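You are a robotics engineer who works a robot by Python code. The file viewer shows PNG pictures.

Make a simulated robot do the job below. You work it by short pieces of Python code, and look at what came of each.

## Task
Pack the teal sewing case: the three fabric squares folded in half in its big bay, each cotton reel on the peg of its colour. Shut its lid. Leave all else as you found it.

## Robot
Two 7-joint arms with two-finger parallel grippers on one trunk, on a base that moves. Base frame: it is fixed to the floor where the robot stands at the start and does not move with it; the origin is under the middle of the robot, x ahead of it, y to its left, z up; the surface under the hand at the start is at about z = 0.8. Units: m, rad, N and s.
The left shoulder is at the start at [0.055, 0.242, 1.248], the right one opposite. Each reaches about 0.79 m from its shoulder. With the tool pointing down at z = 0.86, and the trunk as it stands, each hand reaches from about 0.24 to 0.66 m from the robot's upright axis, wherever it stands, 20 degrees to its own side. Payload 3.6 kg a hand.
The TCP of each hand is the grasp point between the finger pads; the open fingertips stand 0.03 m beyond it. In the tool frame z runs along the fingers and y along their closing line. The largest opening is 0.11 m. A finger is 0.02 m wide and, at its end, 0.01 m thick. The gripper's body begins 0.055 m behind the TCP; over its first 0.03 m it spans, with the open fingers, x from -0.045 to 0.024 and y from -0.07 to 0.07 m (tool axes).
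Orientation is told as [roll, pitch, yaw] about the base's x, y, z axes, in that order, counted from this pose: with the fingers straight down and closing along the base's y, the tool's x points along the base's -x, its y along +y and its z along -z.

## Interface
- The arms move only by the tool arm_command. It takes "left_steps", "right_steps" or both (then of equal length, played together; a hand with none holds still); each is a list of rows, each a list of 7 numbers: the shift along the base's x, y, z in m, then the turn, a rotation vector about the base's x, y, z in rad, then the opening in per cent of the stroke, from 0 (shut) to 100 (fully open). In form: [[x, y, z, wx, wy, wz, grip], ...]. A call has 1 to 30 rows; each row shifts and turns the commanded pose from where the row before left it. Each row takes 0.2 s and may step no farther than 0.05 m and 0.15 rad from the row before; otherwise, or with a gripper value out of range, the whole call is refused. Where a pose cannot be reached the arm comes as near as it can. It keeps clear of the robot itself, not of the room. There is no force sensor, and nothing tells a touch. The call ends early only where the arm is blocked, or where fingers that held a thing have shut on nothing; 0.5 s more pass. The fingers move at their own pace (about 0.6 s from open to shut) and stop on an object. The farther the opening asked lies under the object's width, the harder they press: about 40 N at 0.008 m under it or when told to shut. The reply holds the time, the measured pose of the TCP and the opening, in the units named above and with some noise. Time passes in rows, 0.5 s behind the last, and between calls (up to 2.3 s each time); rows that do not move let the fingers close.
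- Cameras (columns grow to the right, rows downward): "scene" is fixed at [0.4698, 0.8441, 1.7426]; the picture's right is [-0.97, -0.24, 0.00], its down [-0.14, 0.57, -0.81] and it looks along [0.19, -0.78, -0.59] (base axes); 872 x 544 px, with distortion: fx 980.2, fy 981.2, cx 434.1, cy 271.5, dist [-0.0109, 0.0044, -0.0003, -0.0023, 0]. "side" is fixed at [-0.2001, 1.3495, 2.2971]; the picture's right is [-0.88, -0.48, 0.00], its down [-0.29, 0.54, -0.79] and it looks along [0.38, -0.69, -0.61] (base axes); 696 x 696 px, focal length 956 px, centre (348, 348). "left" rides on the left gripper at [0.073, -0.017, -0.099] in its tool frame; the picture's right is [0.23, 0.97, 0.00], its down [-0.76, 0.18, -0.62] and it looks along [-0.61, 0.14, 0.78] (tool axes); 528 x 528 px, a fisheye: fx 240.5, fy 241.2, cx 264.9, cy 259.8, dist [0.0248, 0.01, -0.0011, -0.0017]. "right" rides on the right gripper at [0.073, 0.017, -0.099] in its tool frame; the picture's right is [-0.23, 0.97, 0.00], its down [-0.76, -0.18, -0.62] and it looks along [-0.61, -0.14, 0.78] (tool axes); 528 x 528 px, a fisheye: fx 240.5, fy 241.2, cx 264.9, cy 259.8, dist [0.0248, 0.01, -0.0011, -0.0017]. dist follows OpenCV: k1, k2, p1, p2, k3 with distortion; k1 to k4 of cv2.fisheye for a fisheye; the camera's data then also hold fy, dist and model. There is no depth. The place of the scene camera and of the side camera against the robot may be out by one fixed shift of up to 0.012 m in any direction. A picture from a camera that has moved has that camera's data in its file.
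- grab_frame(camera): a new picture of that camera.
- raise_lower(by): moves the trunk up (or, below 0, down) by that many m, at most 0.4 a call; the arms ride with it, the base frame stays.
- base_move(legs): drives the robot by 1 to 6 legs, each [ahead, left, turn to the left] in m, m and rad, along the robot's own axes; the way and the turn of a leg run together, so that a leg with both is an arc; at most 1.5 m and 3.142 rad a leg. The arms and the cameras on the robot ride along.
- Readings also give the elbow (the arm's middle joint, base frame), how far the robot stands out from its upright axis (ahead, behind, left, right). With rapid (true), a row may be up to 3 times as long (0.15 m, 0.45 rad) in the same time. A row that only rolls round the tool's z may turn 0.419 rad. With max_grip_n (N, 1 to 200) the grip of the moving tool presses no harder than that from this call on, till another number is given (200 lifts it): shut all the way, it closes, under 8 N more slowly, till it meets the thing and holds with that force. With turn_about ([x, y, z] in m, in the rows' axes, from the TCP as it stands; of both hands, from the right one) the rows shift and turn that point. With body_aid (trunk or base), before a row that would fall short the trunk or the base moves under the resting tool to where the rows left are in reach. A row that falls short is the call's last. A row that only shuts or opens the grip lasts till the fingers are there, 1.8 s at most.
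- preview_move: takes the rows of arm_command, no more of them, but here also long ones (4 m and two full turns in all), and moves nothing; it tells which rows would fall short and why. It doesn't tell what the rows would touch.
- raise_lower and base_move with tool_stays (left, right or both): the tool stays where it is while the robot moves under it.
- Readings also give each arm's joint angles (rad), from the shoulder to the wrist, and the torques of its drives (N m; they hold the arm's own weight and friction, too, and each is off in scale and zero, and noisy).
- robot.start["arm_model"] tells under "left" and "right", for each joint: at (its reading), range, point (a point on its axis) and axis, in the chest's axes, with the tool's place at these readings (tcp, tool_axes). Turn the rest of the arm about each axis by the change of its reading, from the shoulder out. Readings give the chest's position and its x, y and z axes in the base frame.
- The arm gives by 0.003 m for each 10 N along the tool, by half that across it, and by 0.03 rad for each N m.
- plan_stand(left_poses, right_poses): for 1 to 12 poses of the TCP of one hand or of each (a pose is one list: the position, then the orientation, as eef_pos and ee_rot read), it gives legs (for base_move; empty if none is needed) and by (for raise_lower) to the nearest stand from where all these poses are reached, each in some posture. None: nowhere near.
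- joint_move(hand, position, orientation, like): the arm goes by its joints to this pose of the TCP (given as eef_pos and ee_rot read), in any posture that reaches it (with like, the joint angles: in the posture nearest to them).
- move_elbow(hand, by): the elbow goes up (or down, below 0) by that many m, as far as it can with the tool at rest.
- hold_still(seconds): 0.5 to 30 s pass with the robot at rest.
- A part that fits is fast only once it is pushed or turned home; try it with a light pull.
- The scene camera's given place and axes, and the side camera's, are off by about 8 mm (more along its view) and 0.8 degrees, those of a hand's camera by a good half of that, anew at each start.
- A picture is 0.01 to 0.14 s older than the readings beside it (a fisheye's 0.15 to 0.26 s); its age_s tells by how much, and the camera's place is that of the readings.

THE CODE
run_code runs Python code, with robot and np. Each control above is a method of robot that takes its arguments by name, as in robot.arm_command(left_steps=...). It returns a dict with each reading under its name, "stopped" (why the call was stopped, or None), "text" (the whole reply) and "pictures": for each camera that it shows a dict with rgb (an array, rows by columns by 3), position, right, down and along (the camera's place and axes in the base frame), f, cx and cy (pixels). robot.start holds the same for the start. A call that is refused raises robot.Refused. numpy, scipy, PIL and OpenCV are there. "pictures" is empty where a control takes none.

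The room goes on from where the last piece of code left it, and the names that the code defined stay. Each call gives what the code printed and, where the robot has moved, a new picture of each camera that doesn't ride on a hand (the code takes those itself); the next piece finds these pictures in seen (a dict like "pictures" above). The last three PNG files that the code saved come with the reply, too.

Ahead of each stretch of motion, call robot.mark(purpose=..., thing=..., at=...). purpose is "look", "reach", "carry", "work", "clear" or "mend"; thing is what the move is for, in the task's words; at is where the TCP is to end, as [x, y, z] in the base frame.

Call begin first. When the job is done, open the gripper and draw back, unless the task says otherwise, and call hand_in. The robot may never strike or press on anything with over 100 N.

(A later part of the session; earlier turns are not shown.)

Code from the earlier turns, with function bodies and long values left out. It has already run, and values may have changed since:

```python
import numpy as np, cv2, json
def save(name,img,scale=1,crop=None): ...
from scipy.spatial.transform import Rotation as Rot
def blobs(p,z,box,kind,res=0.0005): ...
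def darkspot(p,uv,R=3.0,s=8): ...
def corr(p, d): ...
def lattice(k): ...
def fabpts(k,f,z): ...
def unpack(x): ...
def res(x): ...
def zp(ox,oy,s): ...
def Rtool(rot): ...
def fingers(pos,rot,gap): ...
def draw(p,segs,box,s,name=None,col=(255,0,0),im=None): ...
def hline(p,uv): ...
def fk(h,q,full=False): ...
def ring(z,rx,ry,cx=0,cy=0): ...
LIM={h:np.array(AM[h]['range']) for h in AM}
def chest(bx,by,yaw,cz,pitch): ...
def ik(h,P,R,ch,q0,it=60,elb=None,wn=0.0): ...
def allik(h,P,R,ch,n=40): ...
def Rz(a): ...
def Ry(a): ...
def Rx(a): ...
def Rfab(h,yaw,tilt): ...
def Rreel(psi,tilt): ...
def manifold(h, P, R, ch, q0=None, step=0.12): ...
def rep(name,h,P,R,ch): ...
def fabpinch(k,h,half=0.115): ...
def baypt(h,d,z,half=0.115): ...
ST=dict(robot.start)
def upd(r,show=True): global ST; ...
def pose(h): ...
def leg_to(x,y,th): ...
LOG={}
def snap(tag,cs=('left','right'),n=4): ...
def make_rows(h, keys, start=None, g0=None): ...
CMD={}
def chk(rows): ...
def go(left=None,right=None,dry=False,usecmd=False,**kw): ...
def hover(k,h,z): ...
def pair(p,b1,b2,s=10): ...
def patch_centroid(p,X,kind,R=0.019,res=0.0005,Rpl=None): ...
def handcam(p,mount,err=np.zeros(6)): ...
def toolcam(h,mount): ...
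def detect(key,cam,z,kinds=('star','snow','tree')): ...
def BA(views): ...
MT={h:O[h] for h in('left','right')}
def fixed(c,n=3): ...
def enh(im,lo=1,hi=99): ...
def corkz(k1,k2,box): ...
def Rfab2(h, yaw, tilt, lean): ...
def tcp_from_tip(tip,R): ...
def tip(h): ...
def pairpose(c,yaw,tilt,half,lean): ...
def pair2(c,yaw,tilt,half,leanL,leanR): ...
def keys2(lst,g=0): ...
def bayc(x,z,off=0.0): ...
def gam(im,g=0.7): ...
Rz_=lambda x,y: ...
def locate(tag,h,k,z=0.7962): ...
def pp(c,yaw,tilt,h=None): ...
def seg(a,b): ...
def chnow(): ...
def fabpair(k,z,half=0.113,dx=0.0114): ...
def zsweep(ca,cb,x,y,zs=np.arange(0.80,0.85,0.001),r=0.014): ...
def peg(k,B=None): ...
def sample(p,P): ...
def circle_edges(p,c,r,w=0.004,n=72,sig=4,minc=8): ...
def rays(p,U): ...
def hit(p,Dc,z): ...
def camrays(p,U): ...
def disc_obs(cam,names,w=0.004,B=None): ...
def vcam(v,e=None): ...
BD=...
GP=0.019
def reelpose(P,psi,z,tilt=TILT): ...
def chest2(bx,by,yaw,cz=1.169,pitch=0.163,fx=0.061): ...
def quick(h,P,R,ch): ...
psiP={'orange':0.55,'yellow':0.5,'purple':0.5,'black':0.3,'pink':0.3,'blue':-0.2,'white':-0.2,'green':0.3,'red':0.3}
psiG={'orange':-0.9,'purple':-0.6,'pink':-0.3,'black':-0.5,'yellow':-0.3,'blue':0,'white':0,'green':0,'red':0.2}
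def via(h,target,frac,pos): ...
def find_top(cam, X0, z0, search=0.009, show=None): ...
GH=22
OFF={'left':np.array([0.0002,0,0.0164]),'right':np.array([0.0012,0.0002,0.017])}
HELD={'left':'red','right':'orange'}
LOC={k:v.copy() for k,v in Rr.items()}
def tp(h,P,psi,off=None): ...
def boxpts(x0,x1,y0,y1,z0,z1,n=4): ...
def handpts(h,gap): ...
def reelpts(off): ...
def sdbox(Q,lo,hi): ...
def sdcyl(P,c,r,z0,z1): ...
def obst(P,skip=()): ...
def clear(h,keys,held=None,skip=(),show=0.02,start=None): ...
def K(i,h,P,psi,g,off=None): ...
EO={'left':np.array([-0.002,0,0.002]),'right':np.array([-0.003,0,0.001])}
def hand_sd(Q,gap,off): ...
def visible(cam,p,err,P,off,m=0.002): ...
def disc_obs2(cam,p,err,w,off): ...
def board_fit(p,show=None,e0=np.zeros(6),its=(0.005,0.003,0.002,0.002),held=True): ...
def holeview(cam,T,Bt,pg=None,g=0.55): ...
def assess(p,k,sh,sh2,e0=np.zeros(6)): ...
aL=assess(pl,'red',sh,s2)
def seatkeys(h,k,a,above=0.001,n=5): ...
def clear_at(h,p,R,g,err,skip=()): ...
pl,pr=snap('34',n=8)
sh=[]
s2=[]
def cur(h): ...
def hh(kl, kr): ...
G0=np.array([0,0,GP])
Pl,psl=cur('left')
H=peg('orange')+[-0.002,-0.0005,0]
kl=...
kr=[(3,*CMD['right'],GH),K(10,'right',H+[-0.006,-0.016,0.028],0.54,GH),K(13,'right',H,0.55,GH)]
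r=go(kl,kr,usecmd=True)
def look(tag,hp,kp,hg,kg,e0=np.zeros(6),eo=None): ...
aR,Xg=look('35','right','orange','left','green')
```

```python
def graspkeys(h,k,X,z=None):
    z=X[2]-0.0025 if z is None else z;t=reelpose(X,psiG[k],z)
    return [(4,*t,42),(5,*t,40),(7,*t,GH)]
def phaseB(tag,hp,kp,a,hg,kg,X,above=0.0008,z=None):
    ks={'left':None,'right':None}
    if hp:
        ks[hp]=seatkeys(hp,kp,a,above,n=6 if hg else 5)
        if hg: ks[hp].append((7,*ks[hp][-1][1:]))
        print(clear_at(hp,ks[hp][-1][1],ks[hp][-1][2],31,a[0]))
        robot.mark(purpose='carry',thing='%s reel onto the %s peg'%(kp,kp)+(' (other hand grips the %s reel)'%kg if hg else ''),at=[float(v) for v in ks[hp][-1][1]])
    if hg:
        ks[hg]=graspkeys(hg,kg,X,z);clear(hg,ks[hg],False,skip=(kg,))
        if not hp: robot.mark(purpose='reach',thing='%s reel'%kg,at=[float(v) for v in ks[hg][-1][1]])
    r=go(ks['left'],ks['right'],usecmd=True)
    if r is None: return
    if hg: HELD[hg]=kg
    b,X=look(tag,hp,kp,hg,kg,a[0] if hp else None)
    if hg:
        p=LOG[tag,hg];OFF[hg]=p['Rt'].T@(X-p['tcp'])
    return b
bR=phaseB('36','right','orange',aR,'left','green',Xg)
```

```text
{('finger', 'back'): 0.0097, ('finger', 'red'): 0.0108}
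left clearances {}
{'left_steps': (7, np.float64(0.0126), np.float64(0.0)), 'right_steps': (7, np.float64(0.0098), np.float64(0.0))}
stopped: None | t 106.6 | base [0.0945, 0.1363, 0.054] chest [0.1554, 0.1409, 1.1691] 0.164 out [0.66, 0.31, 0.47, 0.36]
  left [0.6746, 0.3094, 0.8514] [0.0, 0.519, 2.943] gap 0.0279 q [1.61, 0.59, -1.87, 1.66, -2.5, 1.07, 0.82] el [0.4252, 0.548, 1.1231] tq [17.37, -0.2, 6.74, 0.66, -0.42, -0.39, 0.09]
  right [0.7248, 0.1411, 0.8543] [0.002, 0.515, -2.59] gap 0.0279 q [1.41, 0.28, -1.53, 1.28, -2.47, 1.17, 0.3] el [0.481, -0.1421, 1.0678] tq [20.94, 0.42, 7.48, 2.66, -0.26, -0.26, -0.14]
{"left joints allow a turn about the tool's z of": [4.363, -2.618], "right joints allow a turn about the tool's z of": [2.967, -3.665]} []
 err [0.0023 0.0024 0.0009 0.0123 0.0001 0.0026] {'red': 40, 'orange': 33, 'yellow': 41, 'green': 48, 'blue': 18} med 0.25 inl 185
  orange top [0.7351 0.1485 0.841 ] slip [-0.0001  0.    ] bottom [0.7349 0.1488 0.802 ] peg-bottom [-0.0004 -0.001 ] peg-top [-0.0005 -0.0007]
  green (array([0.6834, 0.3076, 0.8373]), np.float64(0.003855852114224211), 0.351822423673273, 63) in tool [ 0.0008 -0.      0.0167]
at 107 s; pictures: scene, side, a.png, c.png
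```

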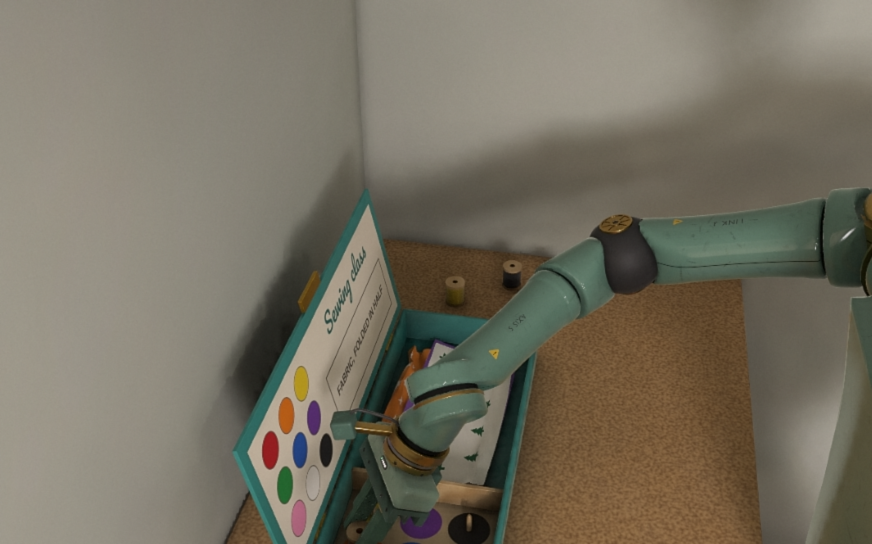

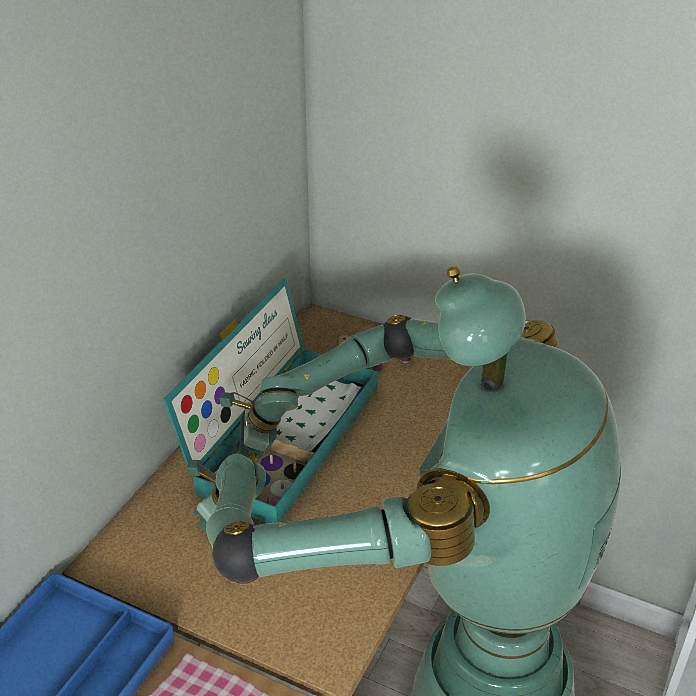

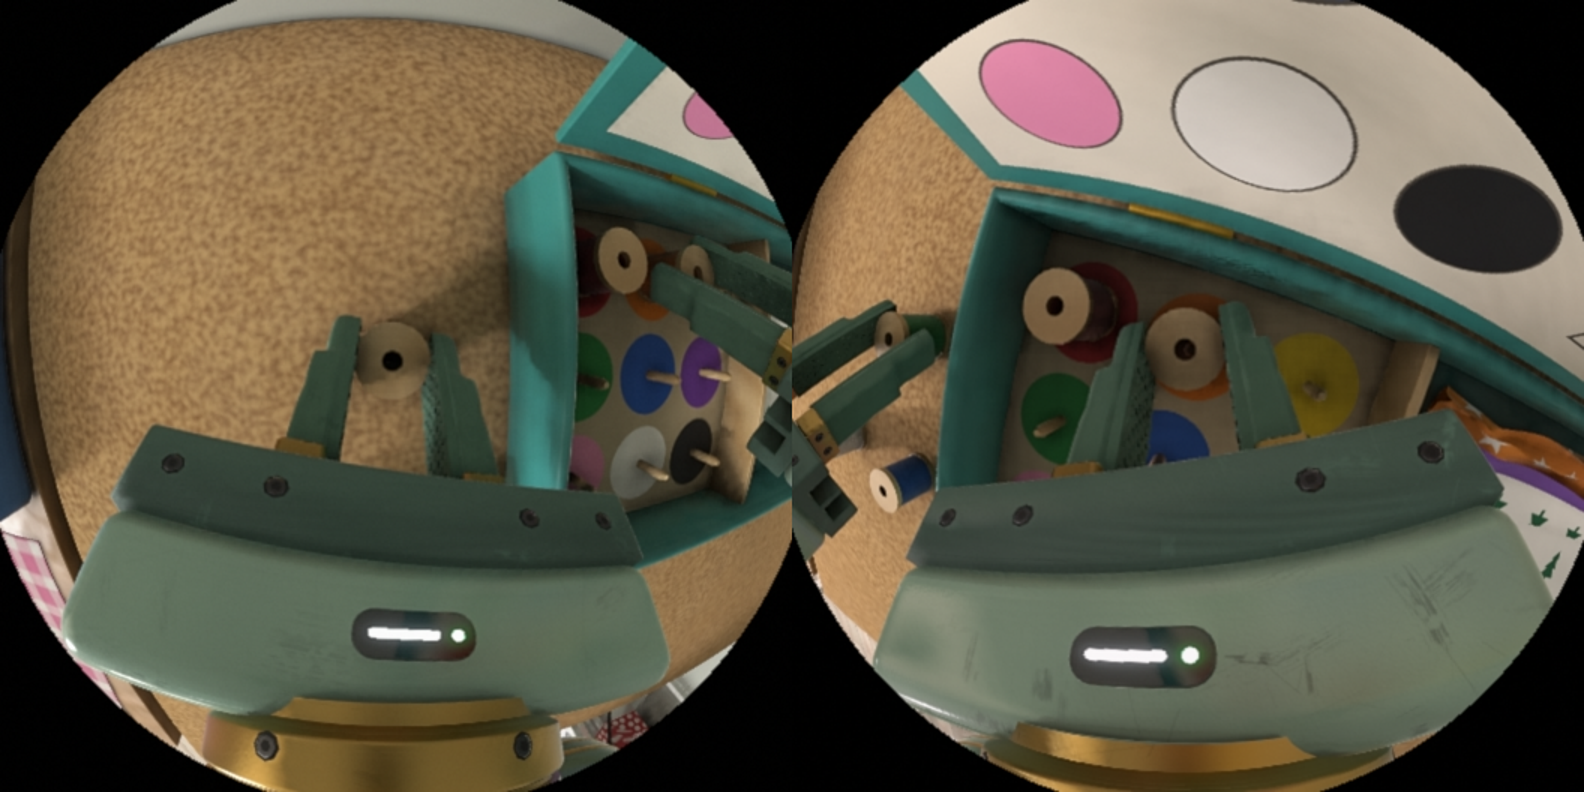

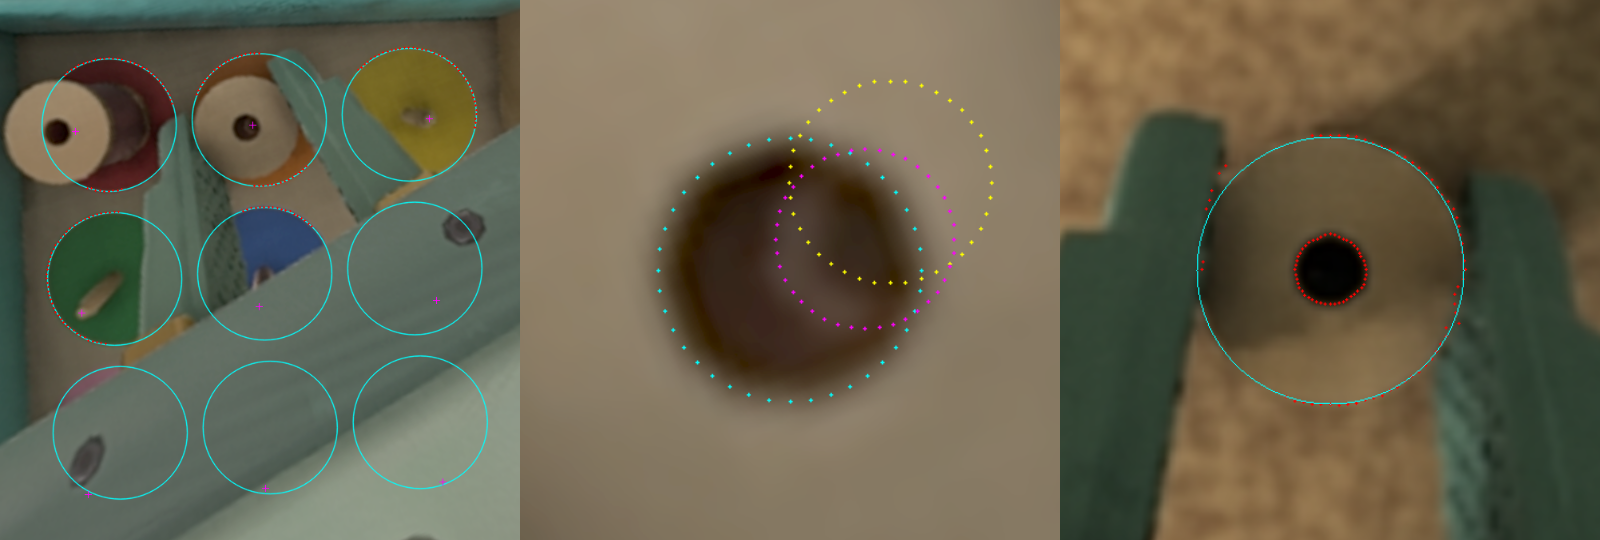

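```python
def leavekeys(h,k,N,zc=0.902):
    P,ps=cur(h);X=LOC[k]+EO[h];ps1=psiG[k];u=X-P;u[2]=0;L=np.linalg.norm(u);u/=L
    a=P+u*0.022;a[2]=zc-0.003;b=X-u*0.02;b[2]=zc-0.006
    return [(2,*CMD[h],31),K(4,h,P+[0,0,0.032],ps,31),K(6,h,a,ps+(ps1-ps)*0.12,35),K(N-3,h,b,ps+(ps1-ps)*0.93,42,G0),K(N,h,X+[0,0,0.036],ps1,42,G0)]
def bringkeys(h,k,N,i0=0,i1=3,zc=0.916,e=None):
    P,ps=cur(h);H=peg(k)+(EP[h] if e is None else e);H[2]+=0.877-BD[2];ps1=psiP[k];u=H-P;u[2]=0;L=np.linalg.norm(u);u/=L
    a=P+u*0.008;a[2]=zc-0.018;m=P+u*min(0.4*L,0.06);m[2]=zc;b=H-u*0.008;b[2]=zc-0.004
    im=i1+max(2,int(round((N-3-i1)*(min(0.4*L,0.06)/L)+0.5)))
    return ([(i0,*CMD[h],GH)] if i0 else [])+[K(i1,h,a,ps+(ps1-ps)*0.08,GH),K(im,h,m,ps+(ps1-ps)*(0.08+0.87*(im-i1)/(N-3-i1)),GH),K(N-3,h,b,ps+(ps1-ps)*0.95,GH),K(N,h,H,ps1,GH)]
EP={'left':np.array([-0.003,0.0003,0.0015]),'right':np.array([-0.002,-0.0015,-0.001])}
LOC['orange']=peg('orange')+[0,0,0.039]
N=21
kr=leavekeys('right','yellow',N);kl=bringkeys('left','green',N,i0=3,i1=9)
clear('left',kl,True);clear('right',kr,False);hh(kl,kr)
go(kl,kr,usecmd=True,dry=True)
```

```text
left clearances {('finger', 'leftw'): (0.0097, 21), ('reel', 'leftw'): (0.0139, 20)}
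right clearances {('finger', 'back'): (0.0117, 2), ('finger', 'red'): (0.0121, 3), ('body', 'lid'): (0.018, 2), ('finger', 'lid'): (0.0183, 4)}
hand-hand 0.053 at row 1
{'left_steps': (21, np.float64(0.0153), np.float64(0.06)), 'right_steps': (21, np.float64(0.05), np.float64(0.052))}
PREVIEW: every row is in reach
at 107 s; pictures: scene, side
```

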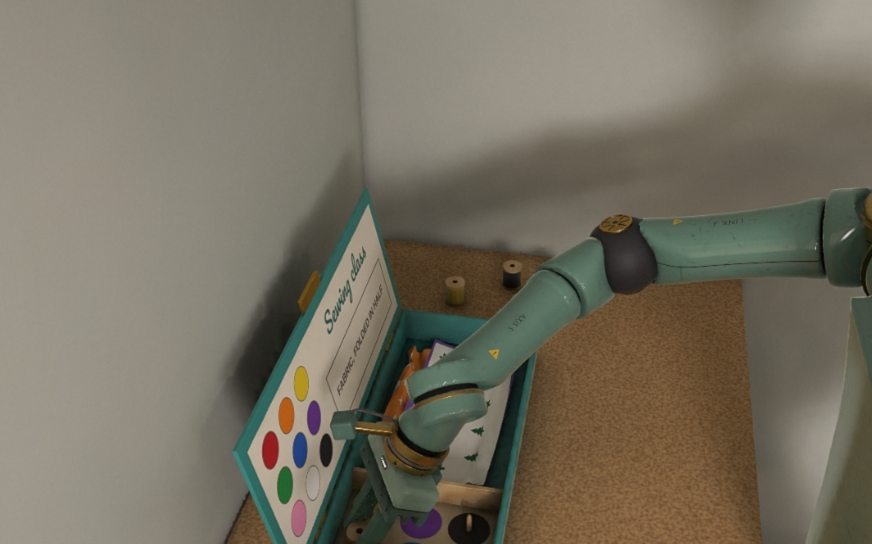

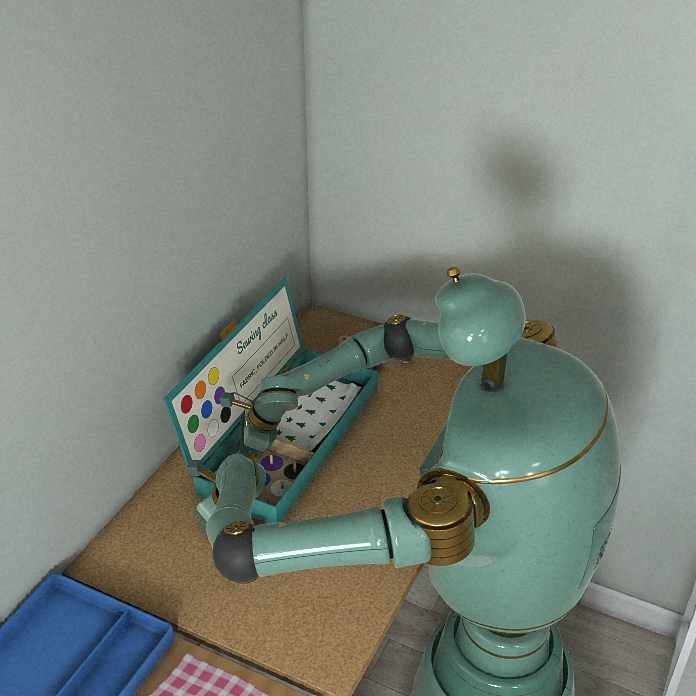

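```python
def elbows(h,keys):
    p,R=CMD[h];q=np.array(ST[h+'_joint angles']);ch=chnow();E=[]
    for w in make_rows(h,keys,start=CMD[h]):
        p=p+np.array(w[:3]);R=Rot.from_rotvec(w[3:6]).as_matrix()@R;q,e,el=ik(h,p,R,ch,q,it=15);E.append(el)
    E=np.array(E);print(h,'elbow end',E[-1],'y range',E[:,1].min().round(3),E[:,1].max().round(3),'q',q.round(2))
elbows('right',kr);elbows('left',kl)
```

```text
right elbow end [ 0.3471 -0.3638  1.1147] y range -0.366 -0.143 q [ 1.37  1.14 -1.4   1.28 -2.13  1.02  0.1 ]
left elbow end [0.4717 0.4284 1.1459] y range 0.428 0.551 q [ 1.7   0.18 -1.87  1.53 -2.6   1.57  1.29]
at 107 s; pictures: none, as the robot has not moved
```

```python
def phaseA(tag,hl,kn,hb,N,i0=0,i1=3,dry=False,zc=0.902,ks=None):
    ks={'left':None,'right':None} if ks is None else ks
    if hl and ks.get(hl) is None: ks[hl]=leavekeys(hl,kn,N,zc)
    if hb and ks.get(hb) is None: ks[hb]=bringkeys(hb,HELD[hb],N,i0,i1)
    for h in(hl,hb):
        if h: clear(h,ks[h],h==hb);elbows(h,ks[h])
    if hl and hb: hh(ks['left'],ks['right'])
    if not dry:
        if hb: robot.mark(purpose='carry',thing='%s reel to its peg'%HELD[hb]+(' (other hand lets go of %s'%HELD[hl]+(', goes to the %s reel)'%kn if kn else ')') if hl else ''),at=[float(v) for v in ks[hb][-1][1]])
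        else: robot.mark(purpose='reach',thing='%s reel'%kn,at=[float(v) for v in ks[hl][-1][1]])
    r=go(ks['left'],ks['right'],usecmd=True,dry=dry)
    if r is None: return None,None
    if hl: HELD[hl]=None
    return look(tag,hb,HELD[hb] if hb else None,hl if kn else None,kn,np.r_[-EP[hb],0,0,0] if hb else None)
aL,Xy=phaseA('37','right','yellow','left',22,i0=3,i1=9)
```

```text
right clearances {('finger', 'back'): (0.0117, 2), ('finger', 'red'): (0.0121, 3), ('body', 'lid'): (0.018, 2), ('finger', 'lid'): (0.0183, 4)}
right elbow end [ 0.3471 -0.3638  1.1147] y range -0.366 -0.143 q [ 1.37  1.14 -1.4   1.28 -2.13  1.02  0.1 ]
left clearances {('finger', 'leftw'): (0.0097, 22), ('reel', 'leftw'): (0.0139, 21)}
left elbow end [0.4717 0.4284 1.1458] y range 0.428 0.551 q [ 1.7   0.18 -1.87  1.53 -2.6   1.57  1.29]
hand-hand 0.053 at row 1
{'left_steps': (22, np.float64(0.0153), np.float64(0.054)), 'right_steps': (22, np.float64(0.0459), np.float64(0.049))}
stopped: None | t 111.5 | base [0.0945, 0.1363, 0.054] chest [0.1557, 0.141, 1.1679] 0.165 out [0.63, 0.31, 0.34, 0.58]
  left [0.6626, 0.1991, 0.8918] [-0.002, 0.52, -2.843] gap 0.0279 q [1.7, 0.18, -1.87, 1.53, -2.6, 1.57, 1.29] el [0.4721, 0.4279, 1.1461] tq [17.35, -0.39, 6.49, 0.3, -0.57, -0.21, 0.06]
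  right [0.7239, -0.3502, 0.8885] [0.002, 0.515, 3.042] gap 0.047 q [1.4, 1.14, -1.44, 1.28, -2.11, 1.02, 0.09] el [0.348, -0.364, 1.117] tq [15.43, 3.35, 7.71, 1.27, -0.26, -0.26, -0.12]
{"left joints allow a turn about the tool's z of": [4.712, -1.92], "right joints allow a turn about the tool's z of": [2.967, -3.142]} []
 err [ 0.0044 -0.0002 -0.0002  0.0056  0.0138 -0.0066] {'red': 66, 'orange': 66, 'yellow': 83, 'green': 16, 'blue': 29, 'purple': 75, 'pink': 24, 'white': 15} med 0.42 inl 373
  green top [0.6754 0.2016 0.8774] slip [ 0. -0.] bottom [0.6748 0.2019 0.8384] peg-bottom [-0.0007  0.0002] peg-top [-0.0013  0.0005]
  yellow (array([ 0.7302, -0.3498,  0.8353]), np.float64(0.0037523777317838383), 0.4332188295520399, 96) in tool [-0.0207 -0.0011  0.0493]
at 112 s; pictures: scene, side, a.png, c.png
```

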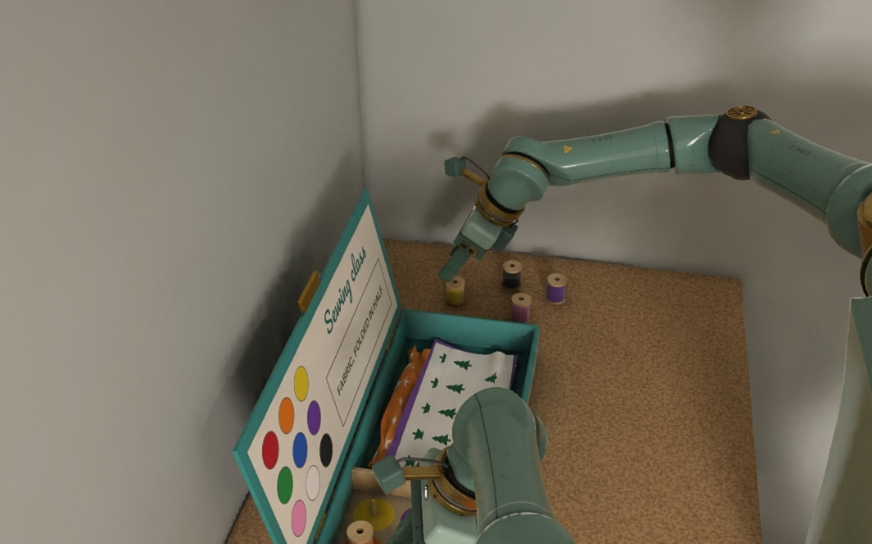

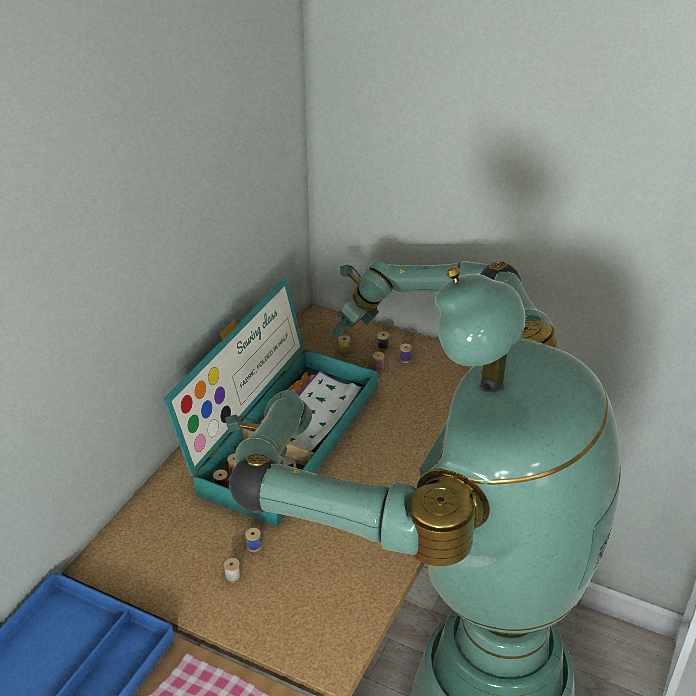

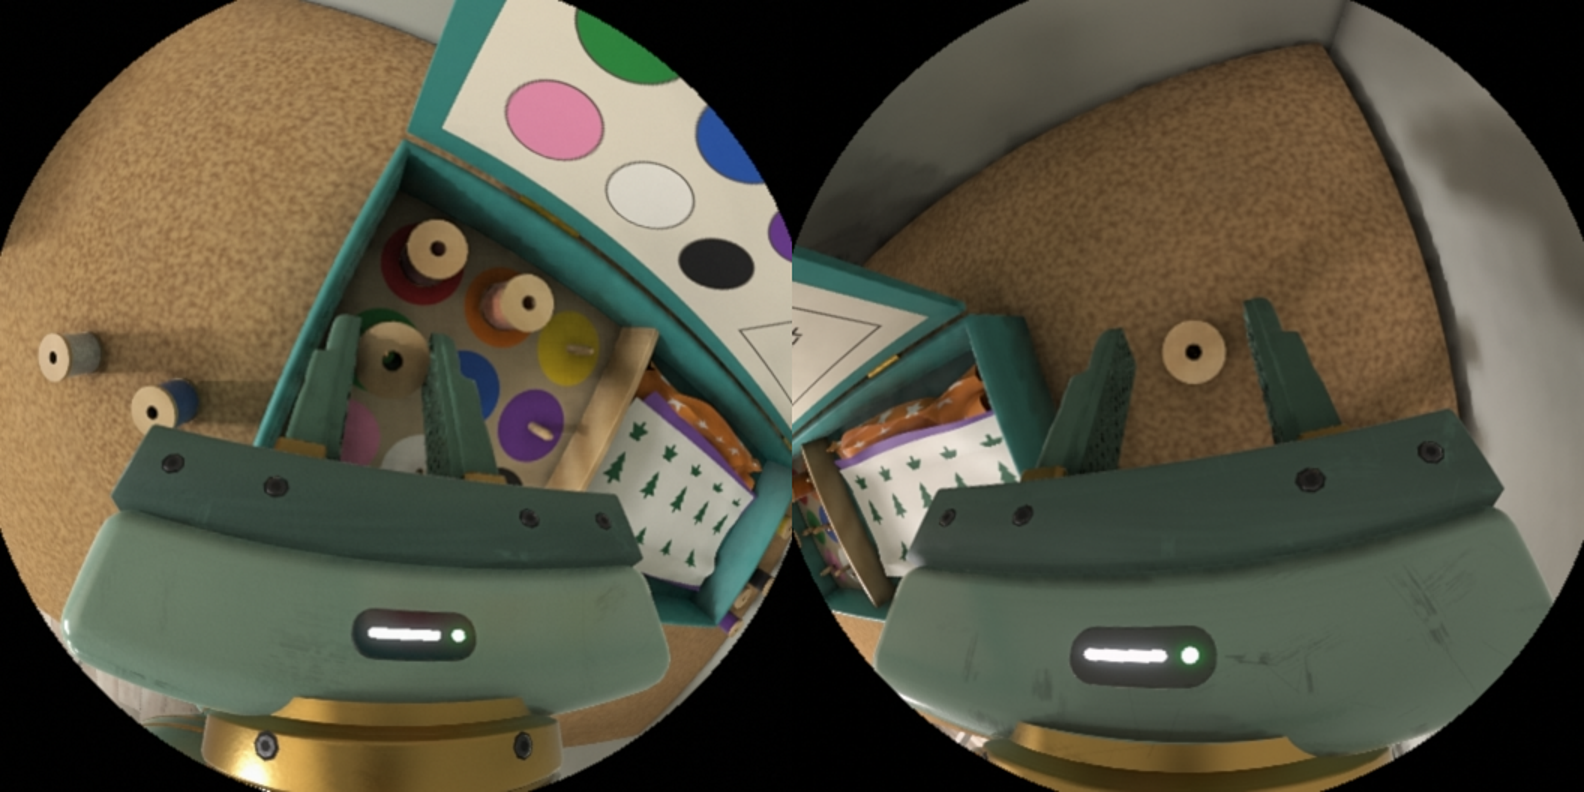

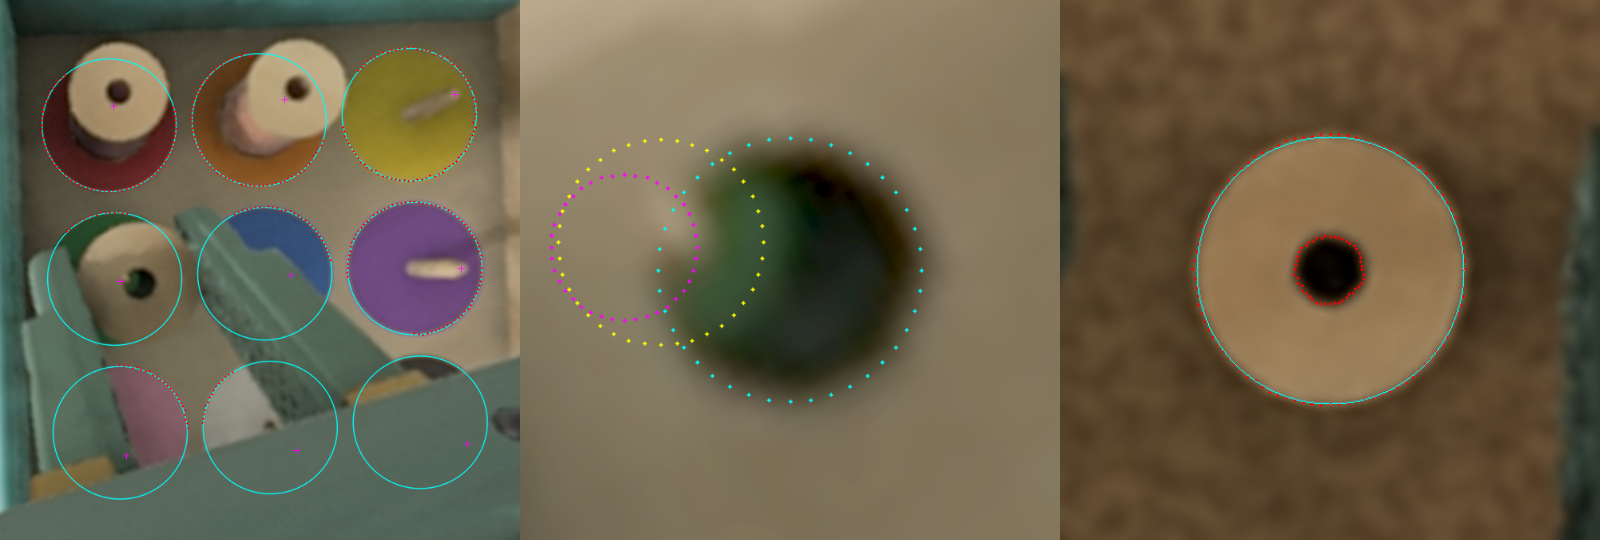

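```python
bL=phaseB('38','left','green',aL,'right','yellow',Xy,above=0.0015,z=0.8335)
```

```text
{('finger', 'leftw'): 0.0017}
right clearances {}
{'left_steps': (7, np.float64(0.0092), np.float64(0.0)), 'right_steps': (7, np.float64(0.013), np.float64(0.0))}
stopped: None | t 113.9 | base [0.0945, 0.1363, 0.054] chest [0.1554, 0.1406, 1.1692] 0.164 out [0.63, 0.31, 0.33, 0.58]
  left [0.6617, 0.1989, 0.8572] [-0.004, 0.518, -2.841] gap 0.0279 q [1.66, 0.15, -1.94, 1.48, -2.6, 1.49, 1.36] el [0.471, 0.4201, 1.1319] tq [17.74, -0.3, 6.23, 0.12, -0.51, -0.16, 0.07]
  right [0.721, -0.3493, 0.8499] [-0.003, 0.52, 3.041] gap 0.0283 q [1.31, 1.11, -1.43, 1.23, -2.09, 0.91, 0.13] el [0.351, -0.3591, 1.1019] tq [16.08, 3.67, 7.59, 1.63, -0.13, -0.25, -0.11]
{"left joints allow a turn about the tool's z of": [4.712, -1.745], "right joints allow a turn about the tool's z of": [2.967, -3.142]} []
 err [ 0.0033 -0.0001 -0.0014  0.0058  0.0088 -0.0007] {'red': 65, 'orange': 68, 'yellow': 79, 'green': 30, 'blue': 44, 'purple': 80, 'pink': 17} med 0.36 inl 385
  green top [0.6734 0.2016 0.8416] slip [ 0.     -0.0001] bottom [0.673  0.2019 0.8026] peg-bottom [0.0012 0.0002] peg-top [0.0007 0.0005]
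  yellow (array([ 0.7296, -0.3502,  0.8355]), np.float64(0.003926055560305969), 0.3672974340129158, 88) in tool [0.0004 0.0001 0.0169]
at 114 s; pictures: scene, side, a.png, c.png
```

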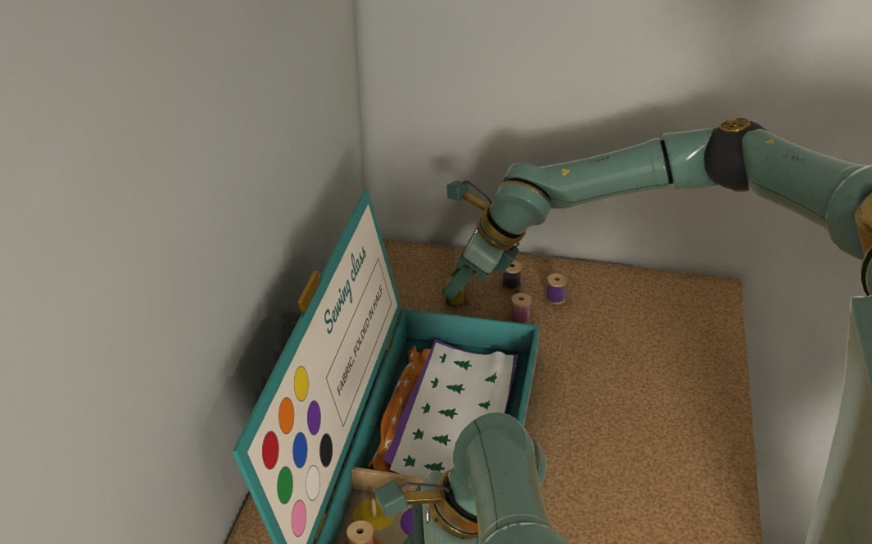

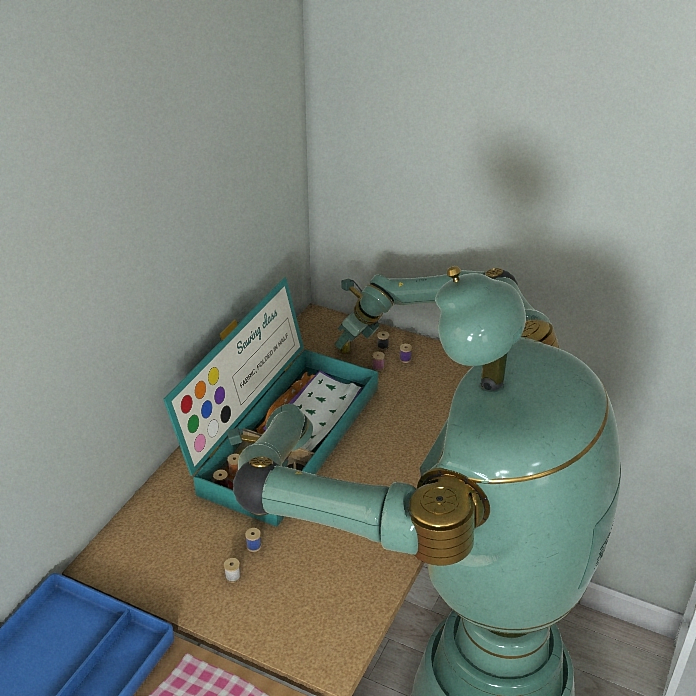

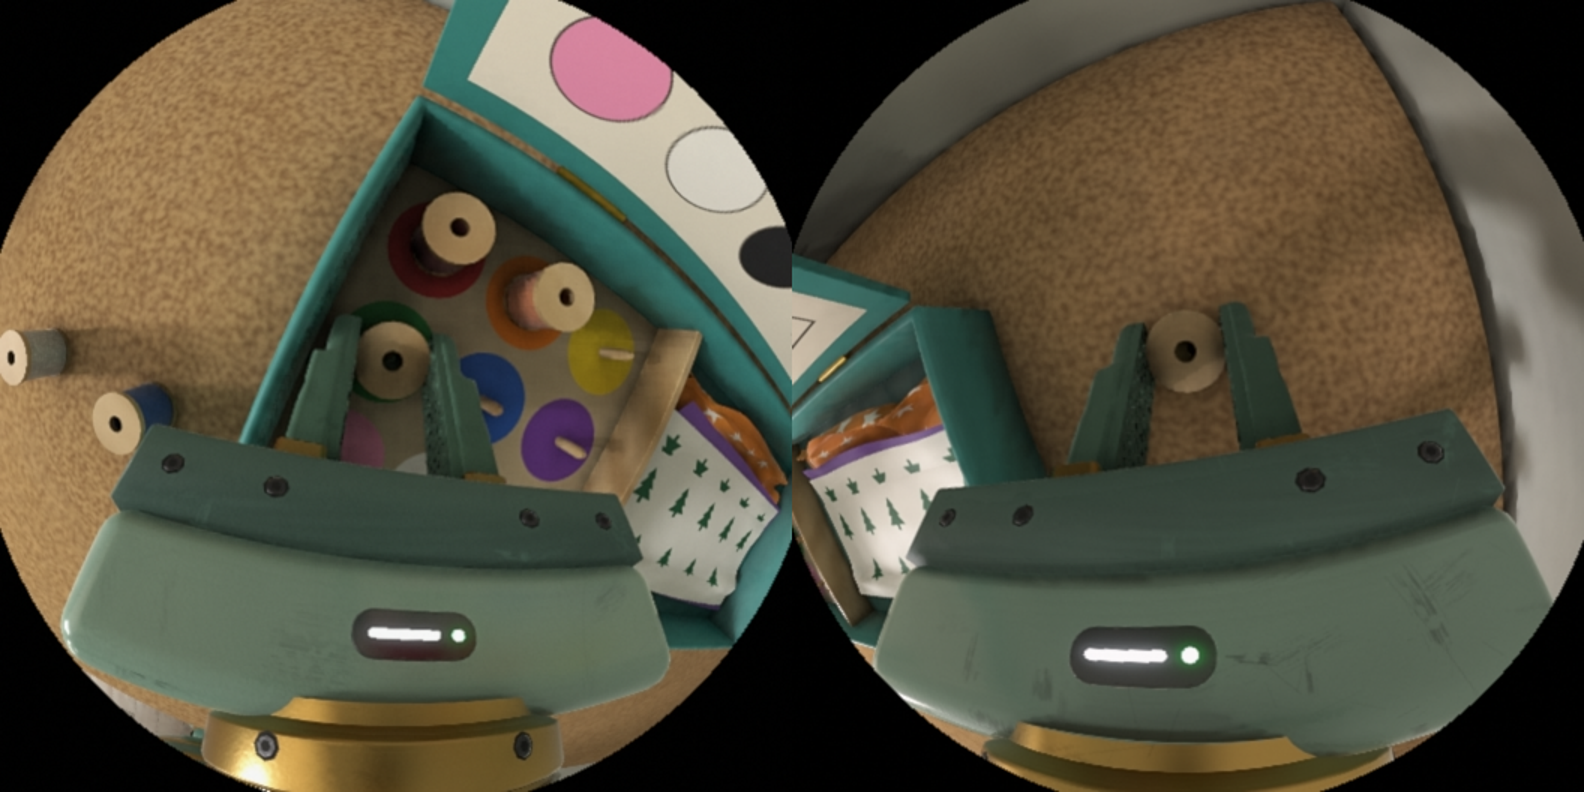

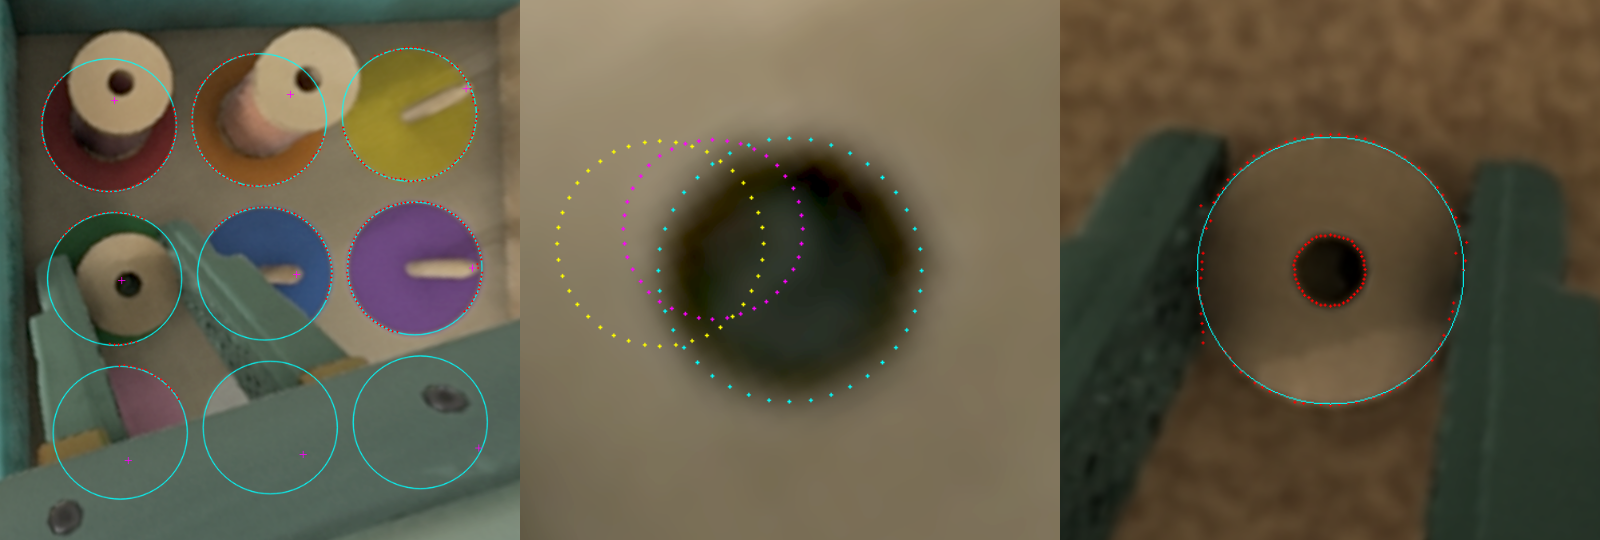

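```python
LOC['green']=peg('green')+[0,0,0.039]
EO['right']=np.array([-0.005,0.0003,0.0005]);EO['left']=np.array([-0.002,0,0.002])
psiG['blue']=-0.1
phaseA('39','left','blue','right',19,dry=True)
```

```text
left clearances {('finger', 'leftw'): (0.0014, 2)}
left elbow end [0.412  0.5721 1.1672] y range 0.421 0.572 q [ 1.79  0.68 -2.03  2.12 -2.7   1.31  1.18]
right clearances {('finger', 'back'): (0.0152, 19), ('reel', 'div'): (0.017, 19)}
right elbow end [ 0.4766 -0.193   1.0917] y range -0.369 -0.193 q [ 1.48  0.44 -1.53  1.43 -2.43  1.21  0.31]
hand-hand 0.124 at row 15
{'left_steps': (19, np.float64(0.0194), np.float64(0.039)), 'right_steps': (19, np.float64(0.0434), np.float64(0.049))}
PREVIEW: every row is in reach
at 114 s; pictures: scene, side
```

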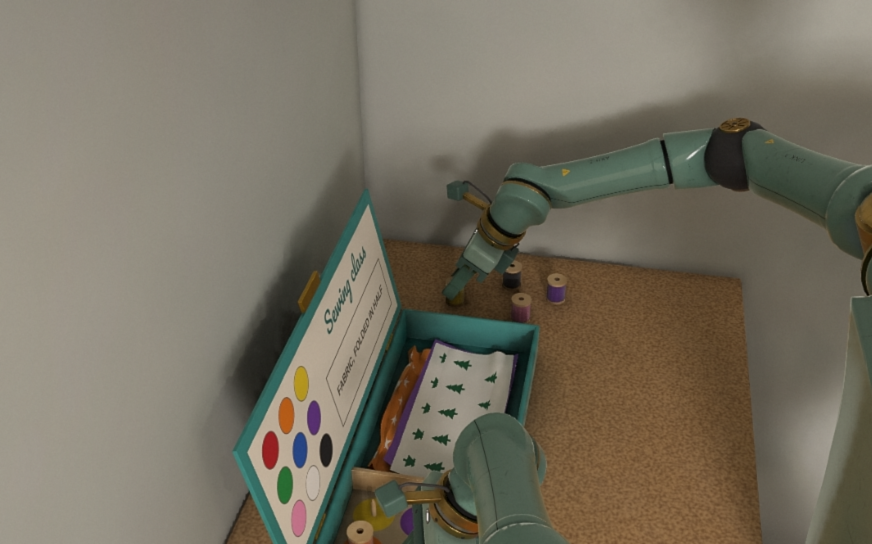

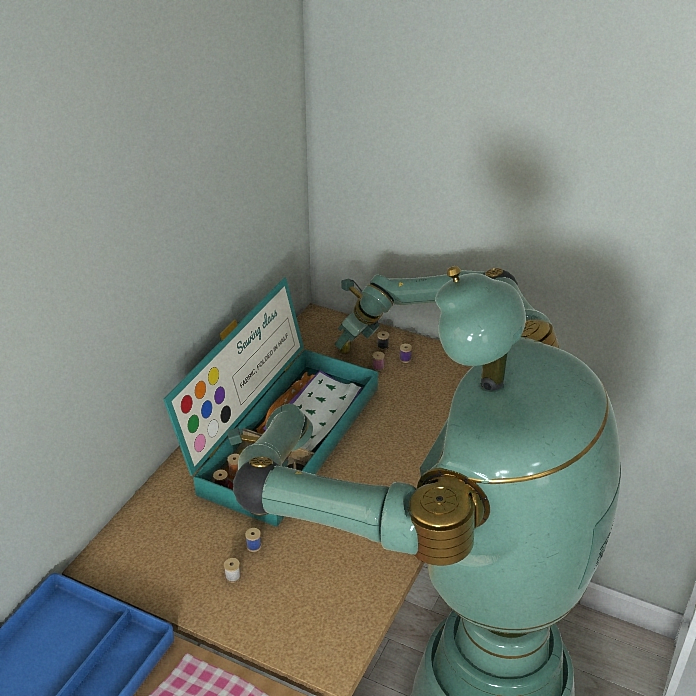

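```python
print(LIM['left'].round(2).tolist())
def pre_grasp(h,k,N):
    ks=leavekeys(h,k,N)+[(N+4,*reelpose(LOC[k]+EO[h],psiG[k],0.835),42)]
    elbows(h,ks);t=robot.preview_move(**{h+'_steps':make_rows(h,ks,start=CMD[h])})['text'];print(t);return t=='every row is in reach'
if pre_grasp('left','blue',19):
    aR,Xb=phaseA('39','left','blue','right',19)
```

```text
[[-1.15, 2.97], [-0.4, 2.57], [-2.57, 2.57], [0.03, 2.51], [-2.86, 2.86], [-2.86, 2.86], [-3.0, 3.0]]
left elbow end [0.4152 0.5664 1.1432] y range 0.421 0.572 q [ 1.7   0.66 -2.06  2.06 -2.78  1.27  1.23]
every row is in reach
left clearances {('finger', 'leftw'): (0.0014, 2)}
left elbow end [0.412  0.5721 1.1672] y range 0.421 0.572 q [ 1.79  0.68 -2.03  2.12 -2.7   1.31  1.18]
right clearances {('finger', 'back'): (0.0152, 19), ('reel', 'div'): (0.017, 19)}
right elbow end [ 0.4766 -0.193   1.0917] y range -0.369 -0.193 q [ 1.48  0.44 -1.53  1.43 -2.43  1.21  0.31]
hand-hand 0.124 at row 15
{'left_steps': (19, np.float64(0.0194), np.float64(0.039)), 'right_steps': (19, np.float64(0.0434), np.float64(0.049))}
stopped: None | t 118.0 | base [0.0945, 0.1363, 0.054] chest [0.1557, 0.141, 1.1684] 0.165 out [0.66, 0.31, 0.49, 0.41]
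  left [0.5753, 0.3042, 0.8886] [0.001, 0.522, 3.044] gap 0.046 q [1.79, 0.68, -2.03, 2.12, -2.7, 1.32, 1.19] el [0.4131, 0.5719, 1.1659] tq [14.39, -0.88, 6.38, 1.0, -0.48, -0.15, 0.12]
  right [0.7266, 0.0858, 0.8906] [0.002, 0.517, -2.647] gap 0.0283 q [1.47, 0.44, -1.52, 1.44, -2.45, 1.24, 0.31] el [0.476, -0.1929, 1.0901] tq [21.31, 0.79, 8.33, 2.23, -0.3, -0.21, -0.12]
{"left joints allow a turn about the tool's z of": [4.712, -2.094], "right joints allow a turn about the tool's z of": [2.967, -3.665]} []
 err [0.0034 0.0011 0.0051 0.0071 0.0033 0.0041] {'red': 55, 'orange': 31, 'yellow': 10, 'green': 70, 'blue': 24, 'purple': 30, 'pink': 48} med 0.52 inl 264
  yellow top [0.7377 0.091  0.8812] slip [ 0.0001 -0.0001] bottom [0.7375 0.0912 0.8422] peg-bottom [-0.0009  0.0003] peg-top [-0.0011  0.0004]
  blue (array([0.5845, 0.3037, 0.8362]), np.float64(0.00371905742174685), 0.48681082056996033, 96) in tool [-0.0182 -0.0004  0.05  ]
at 118 s; pictures: scene, side, a.png, c.png
```

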